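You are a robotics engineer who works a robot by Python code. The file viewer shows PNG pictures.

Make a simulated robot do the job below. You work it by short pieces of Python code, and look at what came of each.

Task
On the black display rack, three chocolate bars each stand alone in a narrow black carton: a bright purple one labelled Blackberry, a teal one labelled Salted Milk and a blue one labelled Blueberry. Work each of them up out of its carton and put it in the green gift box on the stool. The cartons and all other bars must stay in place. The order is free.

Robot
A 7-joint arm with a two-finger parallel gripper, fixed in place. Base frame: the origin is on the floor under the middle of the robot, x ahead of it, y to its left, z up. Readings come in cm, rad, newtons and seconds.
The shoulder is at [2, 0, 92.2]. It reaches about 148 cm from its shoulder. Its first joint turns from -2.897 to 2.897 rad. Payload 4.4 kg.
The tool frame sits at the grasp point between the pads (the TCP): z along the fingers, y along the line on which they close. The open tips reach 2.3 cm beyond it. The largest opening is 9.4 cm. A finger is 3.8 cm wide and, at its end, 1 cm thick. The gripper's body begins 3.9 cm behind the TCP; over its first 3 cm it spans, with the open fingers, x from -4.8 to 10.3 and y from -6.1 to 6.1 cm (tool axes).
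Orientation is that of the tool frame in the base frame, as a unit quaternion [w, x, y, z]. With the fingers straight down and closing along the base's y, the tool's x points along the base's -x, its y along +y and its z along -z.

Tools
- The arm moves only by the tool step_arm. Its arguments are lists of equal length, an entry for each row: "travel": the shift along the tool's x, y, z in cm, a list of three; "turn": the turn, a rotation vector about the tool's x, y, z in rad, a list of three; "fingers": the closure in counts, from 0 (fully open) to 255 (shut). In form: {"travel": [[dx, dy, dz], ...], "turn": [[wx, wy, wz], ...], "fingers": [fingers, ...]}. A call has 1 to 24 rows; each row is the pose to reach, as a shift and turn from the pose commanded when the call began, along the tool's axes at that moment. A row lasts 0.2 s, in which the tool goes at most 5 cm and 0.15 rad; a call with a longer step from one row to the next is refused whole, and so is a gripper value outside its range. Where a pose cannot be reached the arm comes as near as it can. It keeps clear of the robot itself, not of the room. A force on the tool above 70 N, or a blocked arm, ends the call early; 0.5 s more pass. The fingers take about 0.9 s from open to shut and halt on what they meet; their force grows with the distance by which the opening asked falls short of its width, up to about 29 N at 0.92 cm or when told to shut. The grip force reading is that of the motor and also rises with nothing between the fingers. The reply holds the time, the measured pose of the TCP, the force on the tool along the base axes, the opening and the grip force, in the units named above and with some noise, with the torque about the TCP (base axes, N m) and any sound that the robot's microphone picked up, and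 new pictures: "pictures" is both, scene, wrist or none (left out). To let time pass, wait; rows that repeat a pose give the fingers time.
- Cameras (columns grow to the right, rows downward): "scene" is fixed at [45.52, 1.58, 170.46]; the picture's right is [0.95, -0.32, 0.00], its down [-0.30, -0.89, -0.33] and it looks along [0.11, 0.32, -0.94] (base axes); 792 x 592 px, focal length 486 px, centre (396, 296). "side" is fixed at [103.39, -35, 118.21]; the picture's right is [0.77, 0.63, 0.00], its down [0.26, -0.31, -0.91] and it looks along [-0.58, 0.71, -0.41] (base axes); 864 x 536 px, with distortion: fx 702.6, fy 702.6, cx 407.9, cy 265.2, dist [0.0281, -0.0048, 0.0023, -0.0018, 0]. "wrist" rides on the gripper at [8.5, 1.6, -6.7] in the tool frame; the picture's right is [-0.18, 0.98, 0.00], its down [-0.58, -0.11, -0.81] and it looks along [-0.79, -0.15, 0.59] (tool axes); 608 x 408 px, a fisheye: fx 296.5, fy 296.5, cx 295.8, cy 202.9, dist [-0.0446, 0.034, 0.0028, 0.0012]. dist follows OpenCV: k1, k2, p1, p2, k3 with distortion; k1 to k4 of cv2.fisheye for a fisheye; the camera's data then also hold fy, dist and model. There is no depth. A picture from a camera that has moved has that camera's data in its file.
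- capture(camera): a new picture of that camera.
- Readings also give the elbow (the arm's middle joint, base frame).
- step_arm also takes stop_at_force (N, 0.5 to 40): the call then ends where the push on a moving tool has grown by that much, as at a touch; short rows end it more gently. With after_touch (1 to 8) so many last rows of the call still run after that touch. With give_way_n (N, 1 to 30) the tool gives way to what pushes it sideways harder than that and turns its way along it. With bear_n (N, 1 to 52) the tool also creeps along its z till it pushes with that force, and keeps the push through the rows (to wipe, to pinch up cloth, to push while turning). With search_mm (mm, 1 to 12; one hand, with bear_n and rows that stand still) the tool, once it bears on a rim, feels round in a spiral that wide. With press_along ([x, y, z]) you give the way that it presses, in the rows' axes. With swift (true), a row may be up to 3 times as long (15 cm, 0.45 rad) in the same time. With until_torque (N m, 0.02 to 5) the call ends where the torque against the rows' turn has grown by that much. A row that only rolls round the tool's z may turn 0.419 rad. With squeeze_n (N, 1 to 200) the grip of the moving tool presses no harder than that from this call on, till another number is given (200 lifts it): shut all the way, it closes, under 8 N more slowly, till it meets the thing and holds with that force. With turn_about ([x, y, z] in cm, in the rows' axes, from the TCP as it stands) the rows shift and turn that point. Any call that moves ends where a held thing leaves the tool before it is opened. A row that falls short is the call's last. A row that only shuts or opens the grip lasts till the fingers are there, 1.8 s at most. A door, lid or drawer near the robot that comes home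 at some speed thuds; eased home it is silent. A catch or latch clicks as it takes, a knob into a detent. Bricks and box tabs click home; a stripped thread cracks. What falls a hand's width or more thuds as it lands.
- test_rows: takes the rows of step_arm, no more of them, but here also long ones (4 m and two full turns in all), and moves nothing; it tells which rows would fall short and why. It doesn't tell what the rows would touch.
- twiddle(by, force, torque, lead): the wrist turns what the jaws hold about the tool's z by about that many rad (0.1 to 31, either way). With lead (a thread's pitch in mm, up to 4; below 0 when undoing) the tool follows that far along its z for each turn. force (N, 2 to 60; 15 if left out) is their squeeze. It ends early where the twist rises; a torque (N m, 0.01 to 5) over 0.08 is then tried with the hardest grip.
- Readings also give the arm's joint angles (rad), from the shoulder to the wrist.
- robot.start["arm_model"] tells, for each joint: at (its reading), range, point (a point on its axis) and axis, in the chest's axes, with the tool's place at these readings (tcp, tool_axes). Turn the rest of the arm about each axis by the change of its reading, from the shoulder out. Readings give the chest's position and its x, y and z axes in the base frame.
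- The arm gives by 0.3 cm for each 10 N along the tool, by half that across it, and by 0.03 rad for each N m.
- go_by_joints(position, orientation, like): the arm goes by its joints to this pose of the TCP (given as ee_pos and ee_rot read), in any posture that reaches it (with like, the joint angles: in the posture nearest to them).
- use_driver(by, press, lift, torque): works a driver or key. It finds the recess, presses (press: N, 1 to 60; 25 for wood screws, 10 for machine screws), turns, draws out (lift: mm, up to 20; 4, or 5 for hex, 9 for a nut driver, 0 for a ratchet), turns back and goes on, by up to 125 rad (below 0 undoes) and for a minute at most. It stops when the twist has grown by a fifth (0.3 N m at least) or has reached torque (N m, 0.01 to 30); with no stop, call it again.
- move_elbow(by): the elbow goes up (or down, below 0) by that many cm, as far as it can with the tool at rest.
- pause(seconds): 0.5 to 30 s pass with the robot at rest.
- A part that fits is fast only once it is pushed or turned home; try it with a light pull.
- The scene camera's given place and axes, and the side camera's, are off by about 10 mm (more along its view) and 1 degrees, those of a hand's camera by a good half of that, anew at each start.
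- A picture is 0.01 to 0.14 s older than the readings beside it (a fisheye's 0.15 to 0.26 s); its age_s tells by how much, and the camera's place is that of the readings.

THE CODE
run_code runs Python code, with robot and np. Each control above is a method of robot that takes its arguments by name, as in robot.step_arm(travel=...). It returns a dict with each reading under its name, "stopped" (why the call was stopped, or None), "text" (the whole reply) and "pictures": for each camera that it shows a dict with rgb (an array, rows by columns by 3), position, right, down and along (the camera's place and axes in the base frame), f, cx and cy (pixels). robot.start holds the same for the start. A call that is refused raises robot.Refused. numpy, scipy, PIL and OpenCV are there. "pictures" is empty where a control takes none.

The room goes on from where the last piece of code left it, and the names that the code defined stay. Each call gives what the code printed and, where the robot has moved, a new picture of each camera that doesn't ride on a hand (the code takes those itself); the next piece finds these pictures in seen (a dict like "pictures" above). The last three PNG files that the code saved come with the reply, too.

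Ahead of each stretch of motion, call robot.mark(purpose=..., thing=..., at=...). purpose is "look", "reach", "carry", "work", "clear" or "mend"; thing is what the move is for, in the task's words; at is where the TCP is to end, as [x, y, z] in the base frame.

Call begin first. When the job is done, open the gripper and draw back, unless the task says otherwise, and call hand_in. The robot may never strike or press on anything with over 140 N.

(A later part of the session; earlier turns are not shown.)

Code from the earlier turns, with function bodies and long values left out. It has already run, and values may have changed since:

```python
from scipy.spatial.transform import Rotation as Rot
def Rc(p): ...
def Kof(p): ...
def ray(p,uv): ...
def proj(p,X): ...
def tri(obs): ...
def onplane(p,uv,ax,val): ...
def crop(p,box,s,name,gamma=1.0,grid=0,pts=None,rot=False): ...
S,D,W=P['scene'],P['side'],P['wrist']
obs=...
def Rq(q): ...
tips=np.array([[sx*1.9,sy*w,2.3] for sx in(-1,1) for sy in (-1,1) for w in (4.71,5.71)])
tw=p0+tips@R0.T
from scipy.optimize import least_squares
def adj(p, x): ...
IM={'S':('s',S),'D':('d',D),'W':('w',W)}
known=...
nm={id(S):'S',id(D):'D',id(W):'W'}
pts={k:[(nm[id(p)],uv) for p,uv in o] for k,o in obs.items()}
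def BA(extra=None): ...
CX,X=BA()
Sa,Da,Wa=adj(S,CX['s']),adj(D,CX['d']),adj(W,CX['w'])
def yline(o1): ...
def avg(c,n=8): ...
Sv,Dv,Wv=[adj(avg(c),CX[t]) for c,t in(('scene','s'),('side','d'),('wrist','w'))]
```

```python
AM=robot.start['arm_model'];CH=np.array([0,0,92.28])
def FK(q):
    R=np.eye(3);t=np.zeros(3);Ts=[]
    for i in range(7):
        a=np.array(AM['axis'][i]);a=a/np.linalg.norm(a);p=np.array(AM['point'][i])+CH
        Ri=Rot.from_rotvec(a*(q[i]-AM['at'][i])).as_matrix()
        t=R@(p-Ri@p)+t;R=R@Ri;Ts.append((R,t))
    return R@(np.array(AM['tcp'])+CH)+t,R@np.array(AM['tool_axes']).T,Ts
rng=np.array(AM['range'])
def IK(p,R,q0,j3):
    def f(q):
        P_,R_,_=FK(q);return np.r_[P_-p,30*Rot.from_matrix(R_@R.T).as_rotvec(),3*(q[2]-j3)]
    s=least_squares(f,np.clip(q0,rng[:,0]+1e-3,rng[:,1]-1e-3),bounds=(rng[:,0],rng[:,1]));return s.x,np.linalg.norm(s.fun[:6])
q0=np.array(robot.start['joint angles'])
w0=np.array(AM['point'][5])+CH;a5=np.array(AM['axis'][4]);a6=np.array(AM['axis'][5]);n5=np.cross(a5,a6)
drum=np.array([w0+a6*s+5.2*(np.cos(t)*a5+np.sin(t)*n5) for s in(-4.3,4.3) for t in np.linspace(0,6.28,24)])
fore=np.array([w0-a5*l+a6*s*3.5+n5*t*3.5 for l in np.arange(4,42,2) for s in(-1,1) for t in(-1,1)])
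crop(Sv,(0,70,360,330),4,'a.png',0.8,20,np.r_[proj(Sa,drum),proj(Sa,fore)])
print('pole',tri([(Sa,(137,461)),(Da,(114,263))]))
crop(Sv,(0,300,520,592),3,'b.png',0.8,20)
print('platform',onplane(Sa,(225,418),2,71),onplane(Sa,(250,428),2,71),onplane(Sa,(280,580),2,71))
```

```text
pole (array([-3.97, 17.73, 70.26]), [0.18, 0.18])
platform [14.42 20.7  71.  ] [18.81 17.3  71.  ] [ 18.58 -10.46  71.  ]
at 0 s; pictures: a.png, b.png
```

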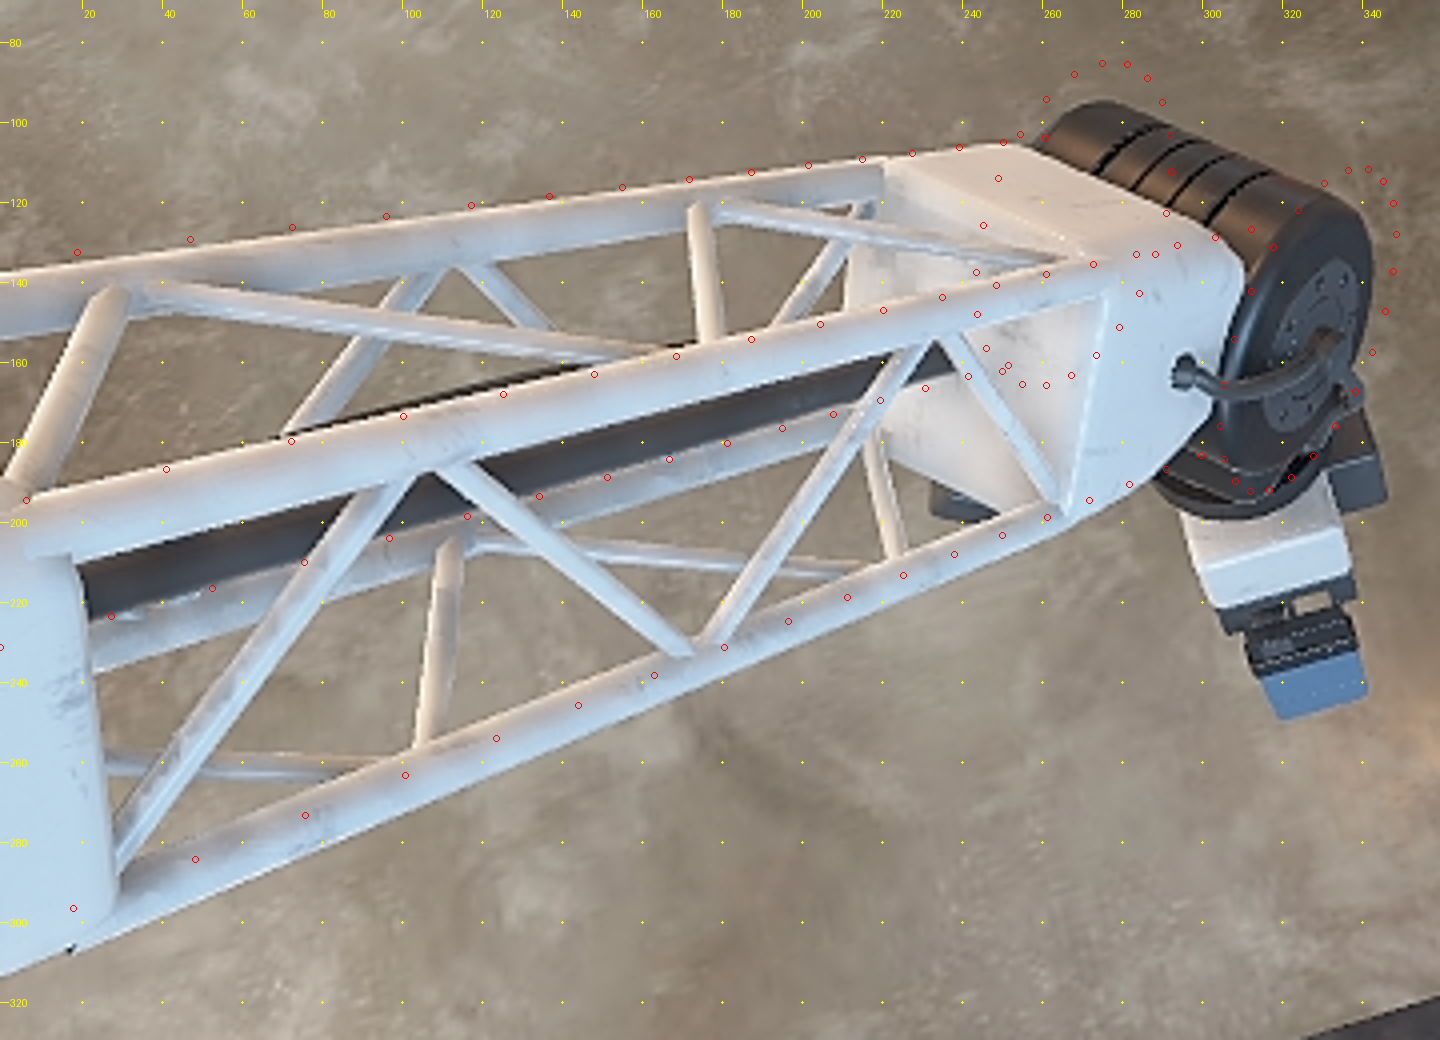

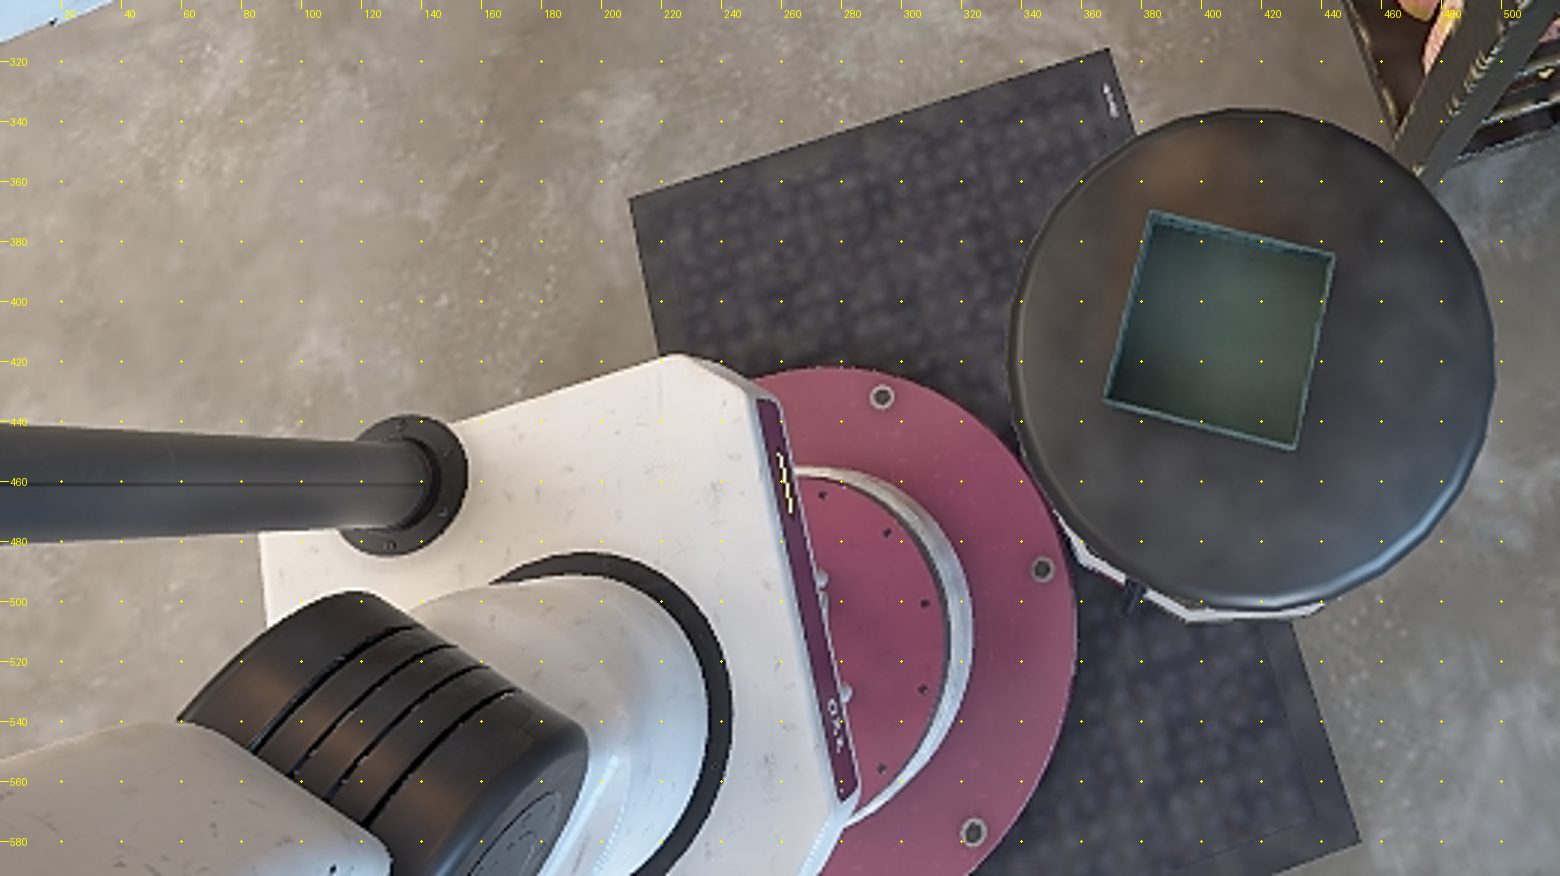

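```python
def boxpts(x,y,z,st=1.0):
    g=[np.linspace(a,b,max(2,int((b-a)/st)+1)) for a,b in(x,y,z)]
    G=np.array(np.meshgrid(*g,indexing='ij')).reshape(3,-1).T
    m=np.zeros(len(G),bool)
    for i,(a,b) in enumerate((x,y,z)): m|=np.isclose(G[:,i],a)|np.isclose(G[:,i],b)
    return G[m]
L5=np.r_[np.array([w0+a6*s+4.5*(np.cos(t)*a5+np.sin(t)*n5) for s in np.linspace(-4.4,4.4,7) for t in np.linspace(0,6.28,24)]),
 np.array([w0+a6*s+r*(np.cos(t)*a5+np.sin(t)*n5) for s in(-5,5) for r in (0,1.5,3) for t in np.linspace(0,6.28,12)]),
 w0+boxpts((-42,-3),(-3.9,3.9),(-3.9,3.9))@np.array([a5,a6,n5])]
def toolpts(w):
    return np.r_[boxpts((-2.7,2.7),(-5,5),(-10.2,-3.9)),boxpts((-4.8,-2.7),(-1.7,1.7),(-9,-4)),boxpts((6.5,10.6),(-.3,3.7),(-9.5,-4.8)),
      np.array([[3.8*np.cos(t),3.8*np.sin(t),z] for t in np.linspace(0,6.28,20) for z in np.arange(-17,-10,1.)]),
      boxpts((-1.9,1.9),(w/2,w/2+1.3),(-3.9,.3),.6),boxpts((-1.9,1.9),(-w/2-1.3,-w/2),(-3.9,.3),.6),
      boxpts((-1.9,1.9),(w/2,w/2+1),(.3,2.3),.5),boxpts((-1.9,1.9),(-w/2-1,-w/2),(.3,2.3),.5)]
OB={'upper':((76,120),(27,150),(113.8,135)),'post':((76.2,79.4),(66.9,70),(0,190)),'corner':((75.2,79.5),(26.5,31),(0,190)),'side':((76,120),(26,29.6),(0,190)),'shelf':((76,120),(27,150),(65,68.8)),'green':((80.5,85),(69.5,76),(68,84.7)),'back':((91,105),(30,66),(68,91))}
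def bd(Pn,b):
    lo=np.array([k[0] for k in b]);hi=np.array([k[1] for k in b]);d=np.maximum(lo-Pn,Pn-hi)
    return (np.linalg.norm(np.maximum(d,0),axis=1)+np.minimum(d.max(1),0)).min()
def clear(q,w=4):
    p,R,Ts=FK(q);A=np.r_[L5@Ts[4][0].T+Ts[4][1],toolpts(w)@R.T+p]
    return {k:round(float(bd(A,b)),1) for k,b in OB.items()}
def Rx(d): return Rot.from_euler('x',d,degrees=True).as_matrix()
def Ry(d): return Rot.from_euler('y',d,degrees=True).as_matrix()
def Rz(d): return Rot.from_euler('z',d,degrees=True).as_matrix()
RG=np.array([[0,-1,0],[-1,0,0],[0,0,-1.]]).T
for name,y,tx in(('teal',55.6,0),('blue',42.2,-6),('purple',61.6,6)):
  for j3 in (.35,.8,1.1,1.4):
    for z,ty in((83.2,0),(87,0),(87,-10)):
        q,e=IK(np.array([81.1,y,z]),Ry(ty)@Rx(tx)@RG,np.r_[q0[:6],-1],j3)
        print(name,j3,z,ty,q,round(e,2),clear(q))
def Rplace(az,inc): return Rz(az-180)@Ry(90-inc)@RG
for j3 in(.35,1.1,1.4):
    q=np.r_[q0[:6],-1]
    for s in np.linspace(0,1,9):
        q,e=IK(np.array([68,50,88])*(1-s)+np.array([52,16,79])*s,Rplace(180+59*s,90-50*s),q,j3)
    print(q,e,FK(q)[1][:,2])
print(robot.test_rows(travel=[[-27,13,14]],turn=[[0,0,-1.57]],fingers=[120]))
```

```text
teal 0.35 83.2 0 [-0.61  0.54  0.35  1.41 -0.    0.84 -0.96] 0.0 {'upper': 0.0, 'post': 5.6, 'corner': 12.8, 'side': 14.4, 'shelf': 12.1, 'green': 9.4, 'back': 4.9}
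teal 0.35 87 0 [-0.61  0.51  0.35  1.4  -0.    0.89 -0.96] 0.0 {'upper': -1.5, 'post': 5.6, 'corner': 12.8, 'side': 14.4, 'shelf': 15.9, 'green': 11.1, 'back': 4.9}
teal 0.35 87 -10 [-0.63  0.48  0.35  1.45 -0.16  0.72 -0.83] 0.0 {'upper': -0.2, 'post': 5.0, 'corner': 13.7, 'side': 15.3, 'shelf': 15.4, 'green': 11.0, 'back': 5.7}
teal 0.8 83.2 0 [-0.61  0.33  0.8   1.08 -0.    0.93 -0.96] 0.0 {'upper': 1.0, 'post': 5.6, 'corner': 12.8, 'side': 14.4, 'shelf': 12.1, 'green': 9.4, 'back': 4.9}
teal 0.8 87 0 [-0.61  0.3   0.8   1.07 -0.    0.98 -0.96] 0.0 {'upper': -0.9, 'post': 5.6, 'corner': 12.8, 'side': 14.4, 'shelf': 15.9, 'green': 11.1, 'back': 4.9}
teal 0.8 87 -10 [-0.63  0.26  0.8   1.13 -0.14  0.81 -0.85] 0.0 {'upper': 0.5, 'post': 5.0, 'corner': 13.8, 'side': 15.4, 'shelf': 15.4, 'green': 11.0, 'back': 5.7}
teal 1.1 83.2 0 [-0.61  0.21  1.1   0.81 -0.    1.02 -0.96] 0.0 {'upper': 2.3, 'post': 5.6, 'corner': 12.8, 'side': 14.4, 'shelf': 12.1, 'green': 9.4, 'back': 4.9}
teal 1.1 87 0 [-0.61  0.18  1.1   0.8  -0.    1.07 -0.96] 0.0 {'upper': -0.1, 'post': 5.6, 'corner': 12.8, 'side': 14.4, 'shelf': 15.9, 'green': 11.1, 'back': 4.9}
teal 1.1 87 -10 [-0.63  0.14  1.1   0.87 -0.13  0.89 -0.86] 0.0 {'upper': 1.1, 'post': 5.0, 'corner': 13.8, 'side': 15.4, 'shelf': 15.4, 'green': 11.0, 'back': 5.7}
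teal 1.4 83.2 0 [-0.61  0.12  1.4   0.49 -0.    1.14 -0.96] 0.0 {'upper': 3.9, 'post': 5.6, 'corner': 12.8, 'side': 14.4, 'shelf': 12.1, 'green': 9.4, 'back': 4.9}
teal 1.4 87 0 [-0.61  0.09  1.4   0.47 -0.    1.18 -0.96] 0.0 {'upper': 1.1, 'post': 5.6, 'corner': 12.8, 'side': 14.4, 'shelf': 15.9, 'green': 11.1, 'back': 4.9}
teal 1.4 87 -10 [-0.63  0.04  1.4   0.56 -0.12  1.01 -0.88] 0.0 {'upper': 2.0, 'post': 5.0, 'corner': 13.8, 'side': 15.4, 'shelf': 15.4, 'green': 11.0, 'back': 5.7}
blue 0.35 83.2 0 [-0.51  0.47  0.35  1.55 -0.12  0.83 -0.98] 0.0 {'upper': -0.3, 'post': 16.9, 'corner': 1.2, 'side': 2.6, 'shelf': 11.9, 'green': 22.2, 'back': 4.9}
blue 0.35 87 0 [-0.51  0.43  0.35  1.54 -0.12  0.88 -0.98] 0.0 {'upper': -1.7, 'post': 16.9, 'corner': 1.2, 'side': 2.6, 'shelf': 15.7, 'green': 22.9, 'back': 4.9}
blue 0.35 87 -10 [-0.53  0.4   0.35  1.59 -0.27  0.71 -0.84] 0.0 {'upper': -0.3, 'post': 16.6, 'corner': 1.2, 'side': 2.6, 'shelf': 15.2, 'green': 22.8, 'back': 5.6}
blue 0.8 83.2 0 [-0.51  0.25  0.8   1.23 -0.12  0.92 -0.99] 0.0 {'upper': 0.6, 'post': 17.0, 'corner': 1.2, 'side': 2.6, 'shelf': 11.9, 'green': 22.2, 'back': 4.9}
blue 0.8 87 0 [-0.51  0.21  0.8   1.22 -0.11  0.96 -1.  ] 0.0 {'upper': -1.0, 'post': 17.0, 'corner': 1.2, 'side': 2.6, 'shelf': 15.7, 'green': 22.9, 'back': 4.9}
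blue 0.8 87 -10 [-0.53  0.18  0.8   1.29 -0.25  0.8  -0.87] 0.0 {'upper': 0.1, 'post': 16.6, 'corner': 1.2, 'side': 2.6, 'shelf': 15.2, 'green': 22.8, 'back': 5.6}
blue 1.1 83.2 0 [-0.51  0.11  1.1   0.99 -0.11  1.   -1.  ] 0.0 {'upper': 1.6, 'post': 17.0, 'corner': 1.2, 'side': 2.6, 'shelf': 11.9, 'green': 22.2, 'back': 4.9}
blue 1.1 87 0 [-0.51  0.07  1.1   0.97 -0.11  1.05 -1.01] 0.0 {'upper': -0.4, 'post': 17.0, 'corner': 1.2, 'side': 2.6, 'shelf': 15.7, 'green': 22.9, 'back': 4.9}
blue 1.1 87 -10 [-0.53  0.03  1.1   1.04 -0.23  0.88 -0.9 ] 0.0 {'upper': 0.8, 'post': 16.6, 'corner': 1.2, 'side': 2.6, 'shelf': 15.2, 'green': 22.8, 'back': 5.6}
blue 1.4 83.2 0 [-0.51 -0.01  1.4   0.69 -0.1   1.11 -1.01] 0.0 {'upper': 3.1, 'post': 17.0, 'corner': 1.2, 'side': 2.6, 'shelf': 11.9, 'green': 22.2, 'back': 4.9}
blue 1.4 87 0 [-0.51 -0.04  1.4   0.68 -0.1   1.16 -1.02] 0.0 {'upper': 0.4, 'post': 17.0, 'corner': 1.2, 'side': 2.6, 'shelf': 15.7, 'green': 22.9, 'back': 4.9}
blue 1.4 87 -10 [-0.53 -0.09  1.4   0.76 -0.21  0.98 -0.92] 0.0 {'upper': 1.7, 'post': 16.6, 'corner': 1.2, 'side': 2.6, 'shelf': 15.2, 'green': 22.8, 'back': 5.6}
purple 0.35 83.2 0 [-0.65  0.57  0.35  1.35  0.12  0.81 -1.  ] 0.0 {'upper': 0.3, 'post': 0.9, 'corner': 15.1, 'side': 16.7, 'shelf': 11.9, 'green': 4.6, 'back': 4.9}
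purple 0.35 87 0 [-0.65  0.54  0.35  1.34  0.11  0.85 -0.99] 0.0 {'upper': -1.2, 'post': 0.9, 'corner': 15.1, 'side': 16.7, 'shelf': 15.7, 'green': 5.8, 'back': 4.9}
purple 0.35 87 -10 [-0.67  0.51  0.35  1.4  -0.04  0.68 -0.89] 0.0 {'upper': -0.0, 'post': 0.9, 'corner': 16.8, 'side': 18.4, 'shelf': 15.2, 'green': 5.8, 'back': 5.6}
purple 0.8 83.2 0 [-0.65  0.37  0.8   1.01  0.11  0.9  -0.99] 0.0 {'upper': 1.6, 'post': 0.9, 'corner': 15.1, 'side': 16.7, 'shelf': 11.9, 'green': 4.6, 'back': 4.9}
purple 0.8 87 0 [-0.65  0.34  0.8   1.    0.1   0.94 -0.98] 0.0 {'upper': -0.4, 'post': 0.9, 'corner': 15.1, 'side': 16.7, 'shelf': 15.7, 'green': 5.8, 'back': 4.9}
purple 0.8 87 -10 [-0.67  0.3   0.8   1.07 -0.04  0.77 -0.89] 0.0 {'upper': 0.6, 'post': 0.9, 'corner': 16.8, 'side': 18.4, 'shelf': 15.2, 'green': 5.8, 'back': 5.6}
purple 1.1 83.2 0 [-0.65  0.25  1.1   0.74  0.1   0.99 -0.98] 0.0 {'upper': 2.9, 'post': 0.9, 'corner': 15.1, 'side': 16.7, 'shelf': 11.9, 'green': 4.6, 'back': 4.9}
purple 1.1 87 0 [-0.65  0.22  1.1   0.72  0.1   1.03 -0.97] 0.0 {'upper': 0.3, 'post': 0.9, 'corner': 15.1, 'side': 16.7, 'shelf': 15.7, 'green': 5.8, 'back': 4.9}
purple 1.1 87 -10 [-0.67  0.18  1.1   0.8  -0.03  0.86 -0.9 ] 0.0 {'upper': 1.4, 'post': 0.9, 'corner': 16.8, 'side': 18.4, 'shelf': 15.2, 'green': 5.8, 'back': 5.6}
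purple 1.4 83.2 0 [-0.65  0.18  1.4   0.39  0.09  1.11 -0.96] 0.0 {'upper': 4.6, 'post': 0.9, 'corner': 15.1, 'side': 16.7, 'shelf': 11.9, 'green': 4.6, 'back': 4.9}
purple 1.4 87 0 [-0.65  0.15  1.4   0.38  0.09  1.16 -0.96] 0.0 {'upper': 1.8, 'post': 0.9, 'corner': 15.2, 'side': 16.8, 'shelf': 15.7, 'green': 5.8, 'back': 4.9}
purple 1.4 87 -10 [-0.67  0.09  1.4   0.47 -0.03  0.98 -0.9 ] 0.0 {'upper': 2.5, 'post': 0.9, 'corner': 16.8, 'side': 18.4, 'shelf': 15.2, 'green': 5.8, 'back': 5.6}
[-0.45  0.34  0.35  2.09 -0.47  1.19 -1.78] 1.3661971884726573e-13 [-0.39 -0.66 -0.64]
[-0.45 -0.13  1.1   1.62 -0.44  1.36 -1.87] 6.679207111163112e-11 [-0.39 -0.66 -0.64]
[-0.45 -0.34  1.4   1.41 -0.43  1.46 -1.92] 1.4567257290133924e-12 [-0.39 -0.66 -0.64]
{'stopped': None, 'text': 'every row is in reach', 'every row is in reach': '', 'pictures': {}}
at 0 s; pictures: scene, side
```

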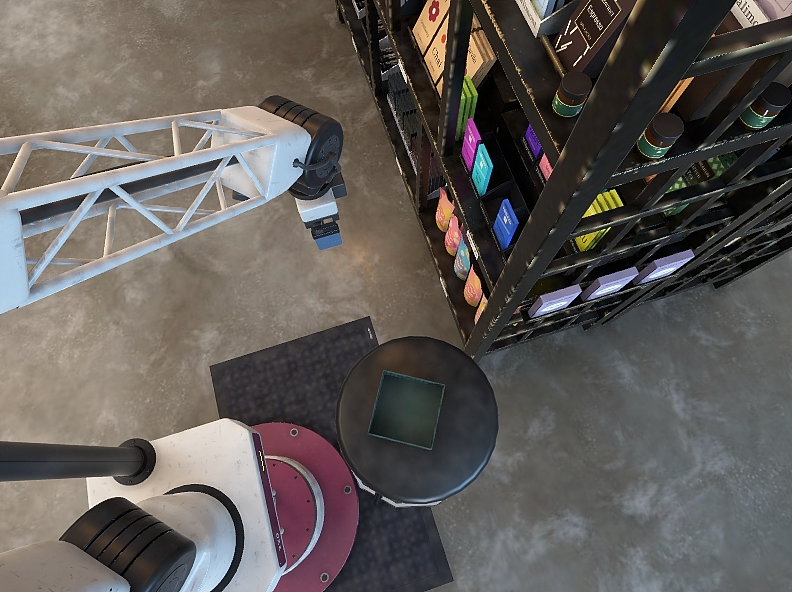

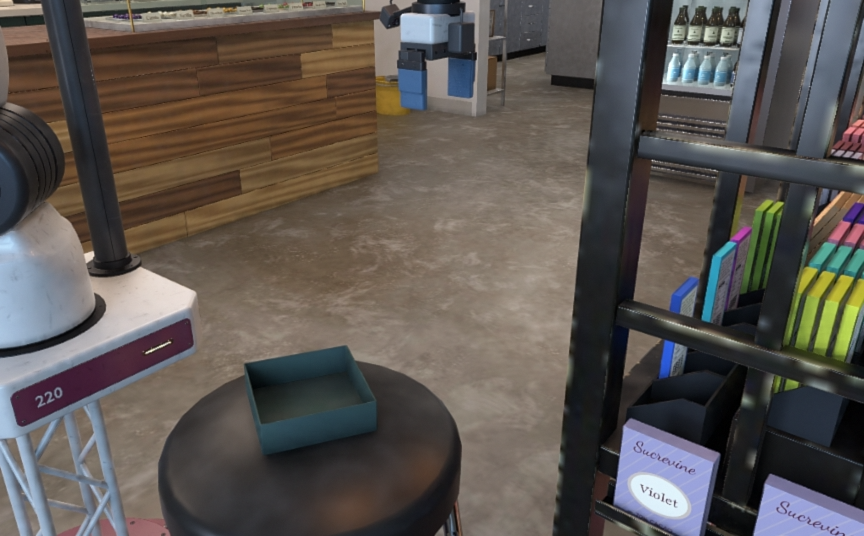

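```python
def quat(R):
    x,y,z,w=Rot.from_matrix(R).as_quat();return [float(w),float(x),float(y),float(z)]
pre=np.array([73.5,55.6,85.8]);Rpre=Ry(-20)@RG
qp,e=IK(pre,Rpre,np.r_[q0[:6],-1],1.5);print(qp,e)
for s in np.linspace(0,1,11):
    q=q0*(1-s)+qp*s;print(FK(q)[0],clear(q,9.4))
```

```text
[-0.7  -0.15  1.5   0.73 -0.31  0.82 -0.68] 7.133947460050657e-13
[ 44.51  42.48 101.59] {'upper': 25.2, 'post': 34.9, 'corner': 27.0, 'side': 28.3, 'shelf': 42.5, 'green': 42.8, 'back': 44.2}
[ 48.28  44.94 101.07] {'upper': 22.0, 'post': 30.6, 'corner': 25.2, 'side': 26.6, 'shelf': 39.0, 'green': 39.0, 'back': 40.4}
[ 51.94  47.19 100.24] {'upper': 19.0, 'post': 26.4, 'corner': 22.5, 'side': 23.9, 'shelf': 35.7, 'green': 35.3, 'back': 36.1}
[55.44 49.2  99.12] {'upper': 16.1, 'post': 22.6, 'corner': 20.6, 'side': 22.1, 'shelf': 32.7, 'green': 31.8, 'back': 31.7}
[58.77 50.97 97.73] {'upper': 13.3, 'post': 19.1, 'corner': 19.8, 'side': 21.4, 'shelf': 29.9, 'green': 28.5, 'back': 27.5}
[61.89 52.47 96.12] {'upper': 10.8, 'post': 16.0, 'corner': 19.0, 'side': 20.6, 'shelf': 27.3, 'green': 25.3, 'back': 23.7}
[64.78 53.69 94.3 ] {'upper': 8.8, 'post': 13.1, 'corner': 18.9, 'side': 20.5, 'shelf': 24.9, 'green': 21.6, 'back': 20.3}
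[67.4  54.62 92.32] {'upper': 7.3, 'post': 10.7, 'corner': 19.3, 'side': 20.9, 'shelf': 22.6, 'green': 18.3, 'back': 17.3}
[69.74 55.25 90.21] {'upper': 6.6, 'post': 8.9, 'corner': 17.0, 'side': 18.6, 'shelf': 20.3, 'green': 15.6, 'back': 14.8}
[71.78 55.58 88.03] {'upper': 6.9, 'post': 7.6, 'corner': 15.3, 'side': 17.0, 'shelf': 17.5, 'green': 13.5, 'back': 12.9}
[73.5 55.6 85.8] {'upper': 8.0, 'post': 7.0, 'corner': 14.3, 'side': 15.9, 'shelf': 14.6, 'green': 12.1, 'back': 11.4}
at 0 s; pictures: none, as the robot has not moved
```

```python
def show(r):
    global LAST
    LAST=r
    print({k:r[k] for k in('stopped','time_s','ee_pos','ee_rot','force','wrist_torque','grip_width','finger_force','joint angles','elbow') if k in r})
pre=np.array([73.0,55.6,85.8])
qp,e=IK(pre,Rpre,qp,1.5)
robot.mark(purpose='reach',thing='teal Salted Milk bar',at=[81.1,55.6,83.2])
r=robot.go_by_joints(position=pre.tolist(),orientation=quat(Rpre),like=qp.tolist());show(r);print(r['text'])
print(clear(np.array(r['joint angles']),9.4))
W1=avg('wrist',4);D1=avg('side',4);S1=avg('scene',4)
barpts=np.array([X[k] for k in obs])
crop(W1,(0,0,608,408),2,'a.png',0.7,20,proj(adj(W1,CX['w']),barpts))
```

```text
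{'stopped': None, 'time_s': 3.6, 'ee_pos': [72.97, 55.64, 85.8], 'ee_rot': [0.122, -0.696, 0.697, -0.122], 'force': [-0.2, -0.2, 0.3], 'wrist_torque': [0.0, 0.04, 0.01], 'grip_width': 9.42, 'finger_force': 0.1, 'joint angles': [-0.709, -0.159, 1.497, 0.742, -0.309, 0.817, -0.677], 'elbow': [23.68, 18.7, 128.4]}
time_s: 3.6
ee_pos: [72.97, 55.64, 85.8]
ee_rot: [0.122, -0.696, 0.697, -0.122]
force: [-0.2, -0.2, 0.3]
wrist_torque: [0.0, 0.04, 0.01]
grip_width: 9.42
finger_force: 0.1
joint angles: [-0.709, -0.159, 1.497, 0.742, -0.309, 0.817, -0.677]
elbow: [23.68, 18.7, 128.4]
chest position: [0.02, 0.01, 92.28]
chest axes: [[1.0, 0.0, 0.0], [0.0, 1.0, 0.0], [0.0, 0.0, 1.0]]
{'upper': 8.2, 'post': 7.1, 'corner': 14.5, 'side': 16.1, 'shelf': 14.9, 'green': 12.0, 'back': 11.9}
at 4 s; pictures: scene, side, a.png
```

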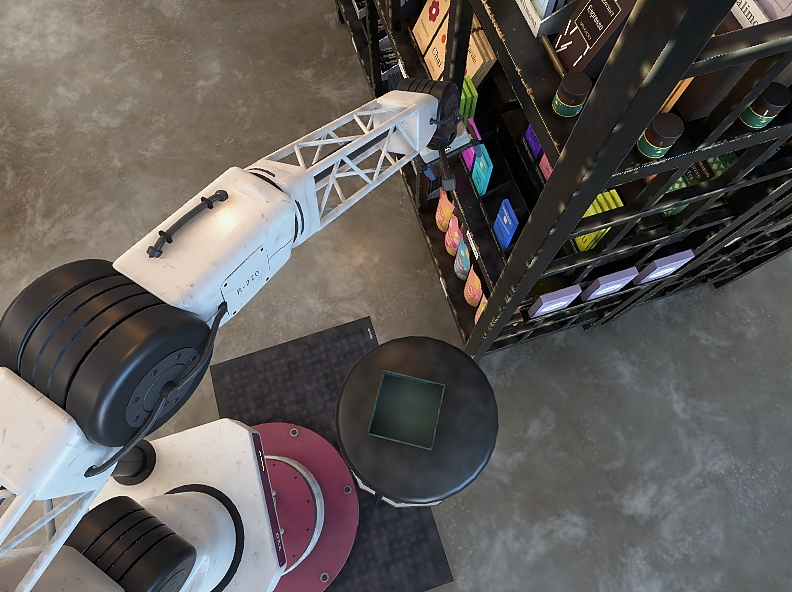

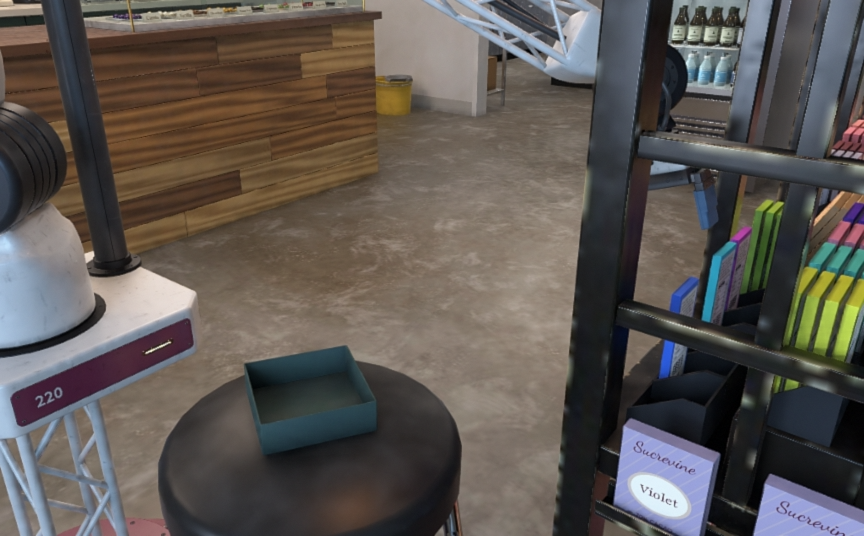

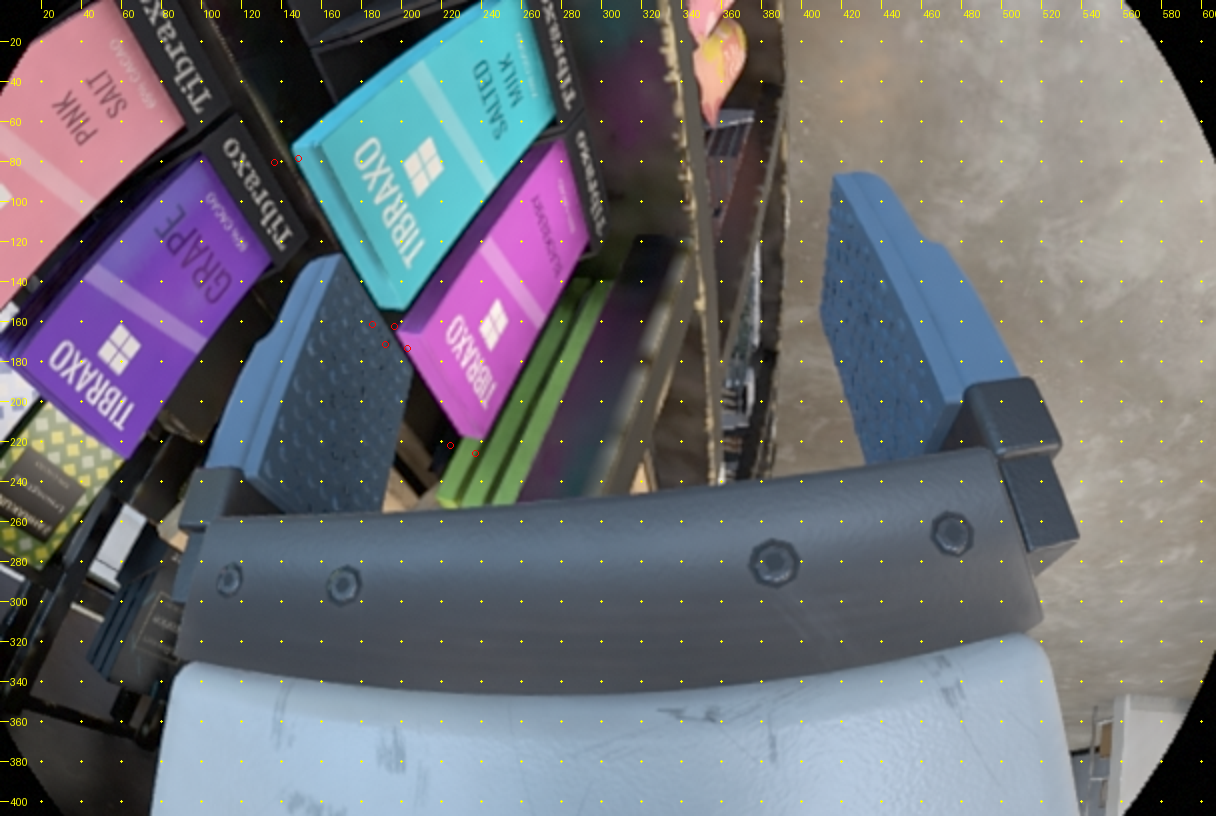

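```python
p1=np.array(r['ee_pos']);R1=Rq(r['ee_rot']);tw1=p1+tips@R1.T
crop(W1,(130,0,360,260),5,'a.png',0.8,10)
crop(D1,(660,150,770,270),10,'b.png',0.7,10,proj(Da,tw1))
crop(S1,(405,115,505,205),11,'c.png',0.6,10,proj(Sa,tw1))
print(tw1,proj(Da,tw1),proj(Sa,tw1))
```

```text
[[78.18 57.53 85.24]
 [79.12 57.53 85.58]
 [69.32 57.55 82.04]
 [68.38 57.55 81.7 ]
 [78.18 53.73 85.24]
 [79.12 53.73 85.58]
 [69.32 53.75 82.04]
 [68.38 53.75 81.7 ]] [[709.   224.62]
 [716.85 223.82]
 [640.57 231.61]
 [633.84 232.3 ]
 [698.91 232.82]
 [706.91 232.06]
 [629.31 239.43]
 [622.48 240.08]] [[470.61 144.79]
 [475.09 142.63]
 [429.41 164.7 ]
 [425.14 166.77]
 [476.98 159.6 ]
 [481.53 157.44]
 [435.16 179.43]
 [430.83 181.48]]
at 4 s; pictures: a.png, b.png, c.png
```

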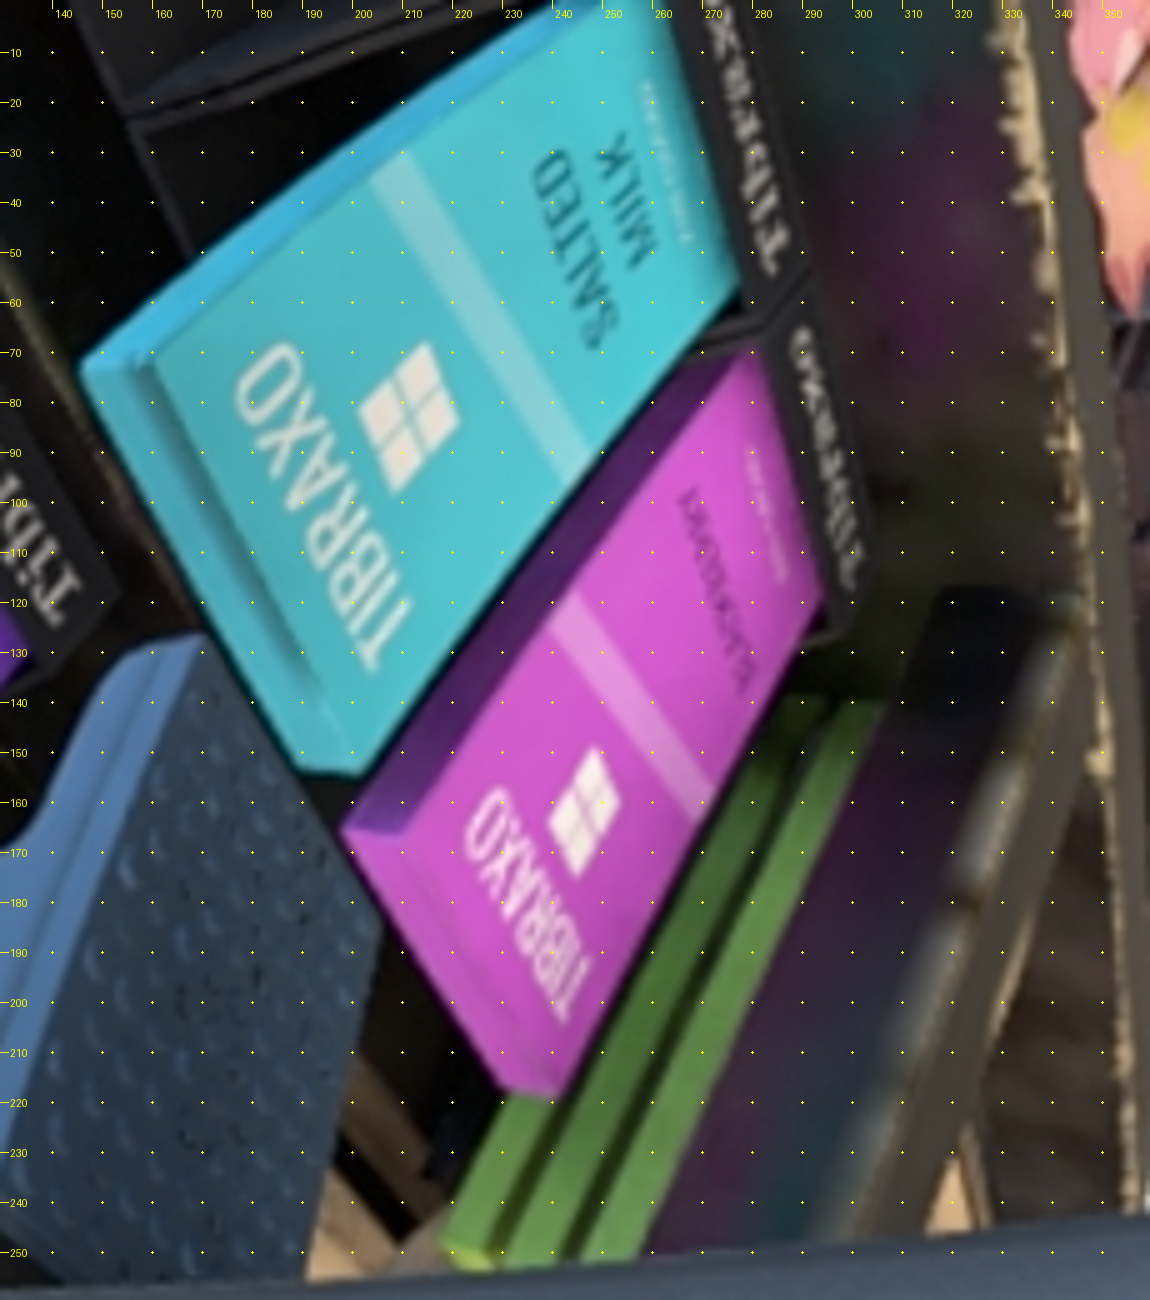

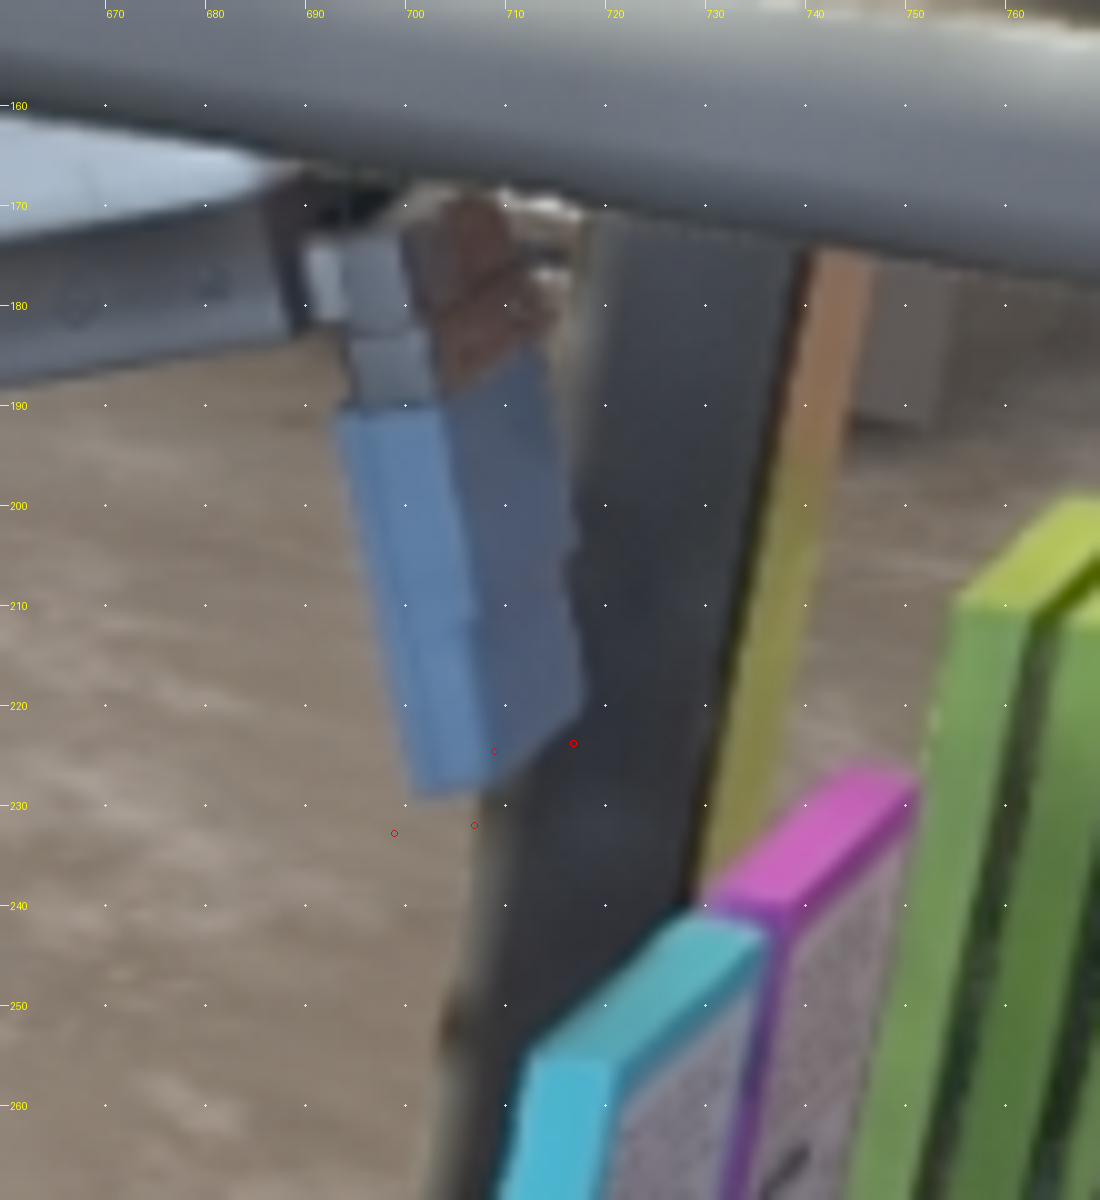

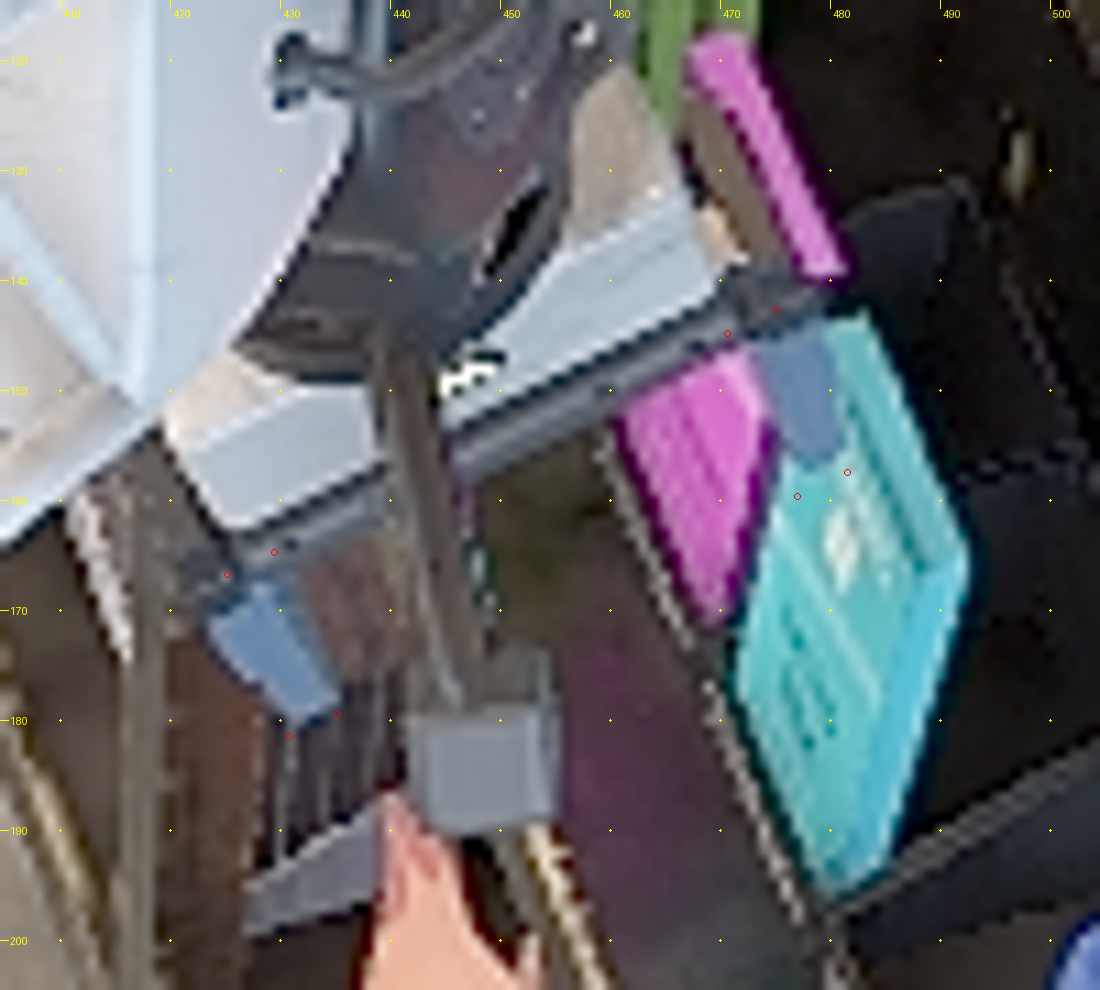

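```python
IM['W1']=('w',W1)
for k,uv in {'teal nb':(145,72.5),'teal nf':(155.5,70.5),'teal fb':(189,154),'teal ff':(201.5,155),'pur nb':(197.5,165.5),'pur nf':(210,166.5),'pur fb':(230.5,217.5),'pur ff':(241,220)}.items(): pts[k].append(('W1',uv))
known+=[('D',tw1[4],(701,229.7)),('D',tw1[5],(709,228.8)),('D',tw1[1],(718.5,220.7)),('S',tw1[4],(476.7,158)),('S',tw1[5],(481.3,155.8)),('S',tw1[6],(435.2,178.5)),('S',tw1[7],(430.8,180.5))]
pts['postb']=[('W1',(316.5,117)),('S',(452,155))]
pts['teal logo']=[('W1',(211.3,83)),('S',(481,164)),('W',(406,208.3))]
pts['pur logo']=[('W1',(246.5,162)),('S',(470,138))]
CX,X=BA()
Sa,Da,Wa=adj(S,CX['s']),adj(D,CX['d']),adj(W,CX['w']);W1a=adj(W1,CX['w'])
print('carton lip',onplane(W1a,(281,64),0,80.05),'carton foot',onplane(W1a,(292,54),0,80.05))
print('shelf edge',yline([(Wa,(270,163)),(Wa,(400,146)),(Sa,(450,178.5)),(Sa,(466,222)),(W1a,(345,100)),(W1a,(355,230))]))
print('upper',[onplane(Sa,uv,0,76.0) for uv in((558,146),(545,155))])
print('corner post',[onplane(Da,uv,2,68.7) for uv in [(600,446),(615,428)]],onplane(Wa,(263,164),2,68.7), [onplane(Sa,uv,0,75.2) for uv in((529,215),(559,156),(630,5))])
```

```text
cost 20.124352422649686 183 max 2.0457970605306337
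s [0.57 1.06 0.76] [-0.19 -0.5  -0.09]
d [ 0.01  0.44 -0.59] [-0.03 -0.04  0.55]
w [-0.36  0.33 -0.12] [0.08 0.49 0.77]
blue nb [81.63 38.26 82.85] [0.11 0.18 0.11]
blue fb [81.46 44.36 82.79] [0.1  0.13 0.11]
blue nf [80.58 38.31 82.83] [0.1  0.16 0.11]
blue ff [80.46 44.43 82.77] [0.1  0.19 0.14]
teal nb [81.46 52.41 82.79] [0.09 0.08 0.09]
teal fb [81.54 58.33 82.83] [0.09 0.1  0.09]
teal nf [80.48 52.36 82.87] [0.08 0.08 0.08]
teal ff [80.52 58.3  82.84] [0.08 0.1  0.09]
pur nb [81.47 59.4  82.78] [0.09 0.11 0.09]
pur fb [81.52 65.35 82.76] [0.09 0.15 0.09]
pur nf [80.46 59.39 82.76] [0.09 0.11 0.09]
pur ff [80.52 65.35 82.77] [0.09 0.15 0.1 ]
A [47.04 20.14 72.45] [0.14 0.13 0.13]
B [58.01 13.58 72.42] [0.16 0.13 0.14]
C [51.42  2.55 72.5 ] [0.19 0.13 0.15]
D [40.49  9.11 72.58] [0.18 0.14 0.15]
Bb [57.93 13.49 68.28] [0.17 0.14 0.16]
lab1 [75.37 39.13 68.44] [0.25 0.18 0.37]
lab2 [75.69 46.51 68.09] [0.25 0.17 0.36]
postb [78.55 65.54 69.99] [0.51 0.96 1.23]
teal logo [80.66 55.49 79.45] [0.25 0.17 0.28]
pur logo [80.72 62.64 79.33] [0.25 0.32 0.29]
carton lip [80.05 58.66 71.63] carton foot [80.05 58.92 69.18]
shelf edge (array([76.03, 68.35]), array([ 0.13, -0.14,  0.25, -0.11, -0.06, -0.08]))
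upper [array([ 76.  ,  32.36, 118.05]), array([ 76.  ,  33.81, 114.16])]
corner post [array([79.22, 26.23, 68.7 ]), array([79.14, 30.21, 68.7 ])] [75.86 29.92 68.7 ] [array([ 75.2 ,  30.61, 103.3 ]), array([ 75.2 ,  30.64, 118.61]), array([ 75.2 ,  31.28, 139.32])]
at 4 s; pictures: none, as the robot has not moved
```

```python
from scipy.interpolate import PchipInterpolator
CMD=[pre.copy(),Rpre.copy(),9.42]
def cnt(w): return int(np.clip(round(255*(1-w/9.42)),0,255))
def plan(wps,ease=True,start=None):
    # wps: (p,R,opening,rows)
    st=start or CMD
    t=np.r_[0,np.cumsum([w[3] for w in wps])].astype(float);n=int(round(t[-1]))
    Y=np.array([np.r_[st[0],0,0,0,st[2]]]+[np.r_[w[0],Rot.from_matrix(w[1]@st[1].T).as_rotvec(),w[2]] for w in wps])
    if ease: t=np.r_[-1,t,t[-1]+1];Y=np.r_[Y[:1],Y,Y[-1:]]
    Z=PchipInterpolator(t,Y)(np.arange(1,n+1))
    return [(z[:3],Rot.from_rotvec(z[3:6]).as_matrix()@st[1],z[6]) for z in Z]
def rows(path):
    p,R,_=CMD
    return dict(travel=[(R.T@(a-p)).tolist() for a,b,c in path],turn=[Rot.from_matrix(R.T@b).as_rotvec().tolist() for a,b,c in path],fingers=[cnt(c) for a,b,c in path])
def check(path,extra={},j3=None,verbose=False,start=None):
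    q=np.array(LAST['joint angles']);j3=j3 or q[2];m={};prev=start or CMD;ms=mr=0
    for a,b,c in path:
        q,e=IK(a,b,q,j3);cl=clear(q,max(c,1));tp=toolpts(max(c,1))@b.T+a
        for k,bx in extra.items(): cl[k]=round(float(bd(tp,bx)),2)
        cl['-ik']=-round(float(e),2)
        ms=max(ms,np.linalg.norm(a-prev[0]));mr=max(mr,Rot.from_matrix(b@prev[1].T).magnitude());prev=(a,b)
        if verbose: print(a,round(c,1),q,cl)
        for k in cl: m[k]=min(m.get(k,99),cl[k])
    print(len(path),'rows; step',round(ms,2),round(mr,3),m);return m
def go(path,**kw):
    r=robot.step_arm(**rows(path),**kw);show(r)
    if r['stopped']:
        print(r['text']);CMD[:]=[np.array(r['ee_pos']),Rq(r['ee_rot']),path[-1][2]]
    else: CMD[:]=[path[-1][0].copy(),path[-1][1].copy(),path[-1][2]]
    print('err',np.array(r['ee_pos'])-CMD[0],np.degrees(Rot.from_matrix(Rq(r['ee_rot'])@CMD[1].T).as_rotvec()))
    return r
BAR={k:((80.5,81.5),(y-3,y+3),(68.8,82.8)) for k,y in(('teal',55.35),('purple',62.37),('blue',41.35))}
path=plan([([80.2,55.35,85.2],Ry(-17)@RG,5.2,6),([81.05,55.35,82.7],RG,3.0,6)])
m=check(path,BAR);m2=check(path,BAR,j3=1.2)
if min(v for k,v in m.items() if k!='-ik')>0.6:
    r=go(path,stop_at_force=10)
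    W2=avg('wrist',3)
    crop(W2,(0,0,608,408),2,'a.png',0.7,20,proj(adj(W2,CX['w']),np.array([X[k] for k in obs])))
```

```text
12 rows; step 1.7 0.069 {'upper': 4.7, 'post': 5.3, 'corner': 12.7, 'side': 14.3, 'shelf': 11.6, 'green': 9.6, 'back': 4.9, 'teal': 0.95, 'purple': 2.32, 'blue': 4.72, '-ik': -0.0}
12 rows; step 1.7 0.069 {'upper': 3.1, 'post': 5.3, 'corner': 12.7, 'side': 14.3, 'shelf': 11.6, 'green': 9.6, 'back': 4.9, 'teal': 0.95, 'purple': 2.32, 'blue': 4.72, '-ik': -0.0}
{'stopped': None, 'time_s': 8.3, 'ee_pos': [81.14, 55.28, 82.5], 'ee_rot': [0.0, -0.706, 0.708, 0.0], 'force': [0.0, -0.9, 0.2], 'wrist_torque': [0.01, 0.02, -0.03], 'grip_width': 3.1, 'finger_force': 0.1, 'joint angles': [-0.611, 0.154, 1.272, 0.642, 0.002, 1.075, -0.958], 'elbow': [34.36, 22.3, 125.38]}
err [ 0.09 -0.07 -0.2 ] [-0.    0.   -0.16]
at 8 s; pictures: scene, side, a.png
```

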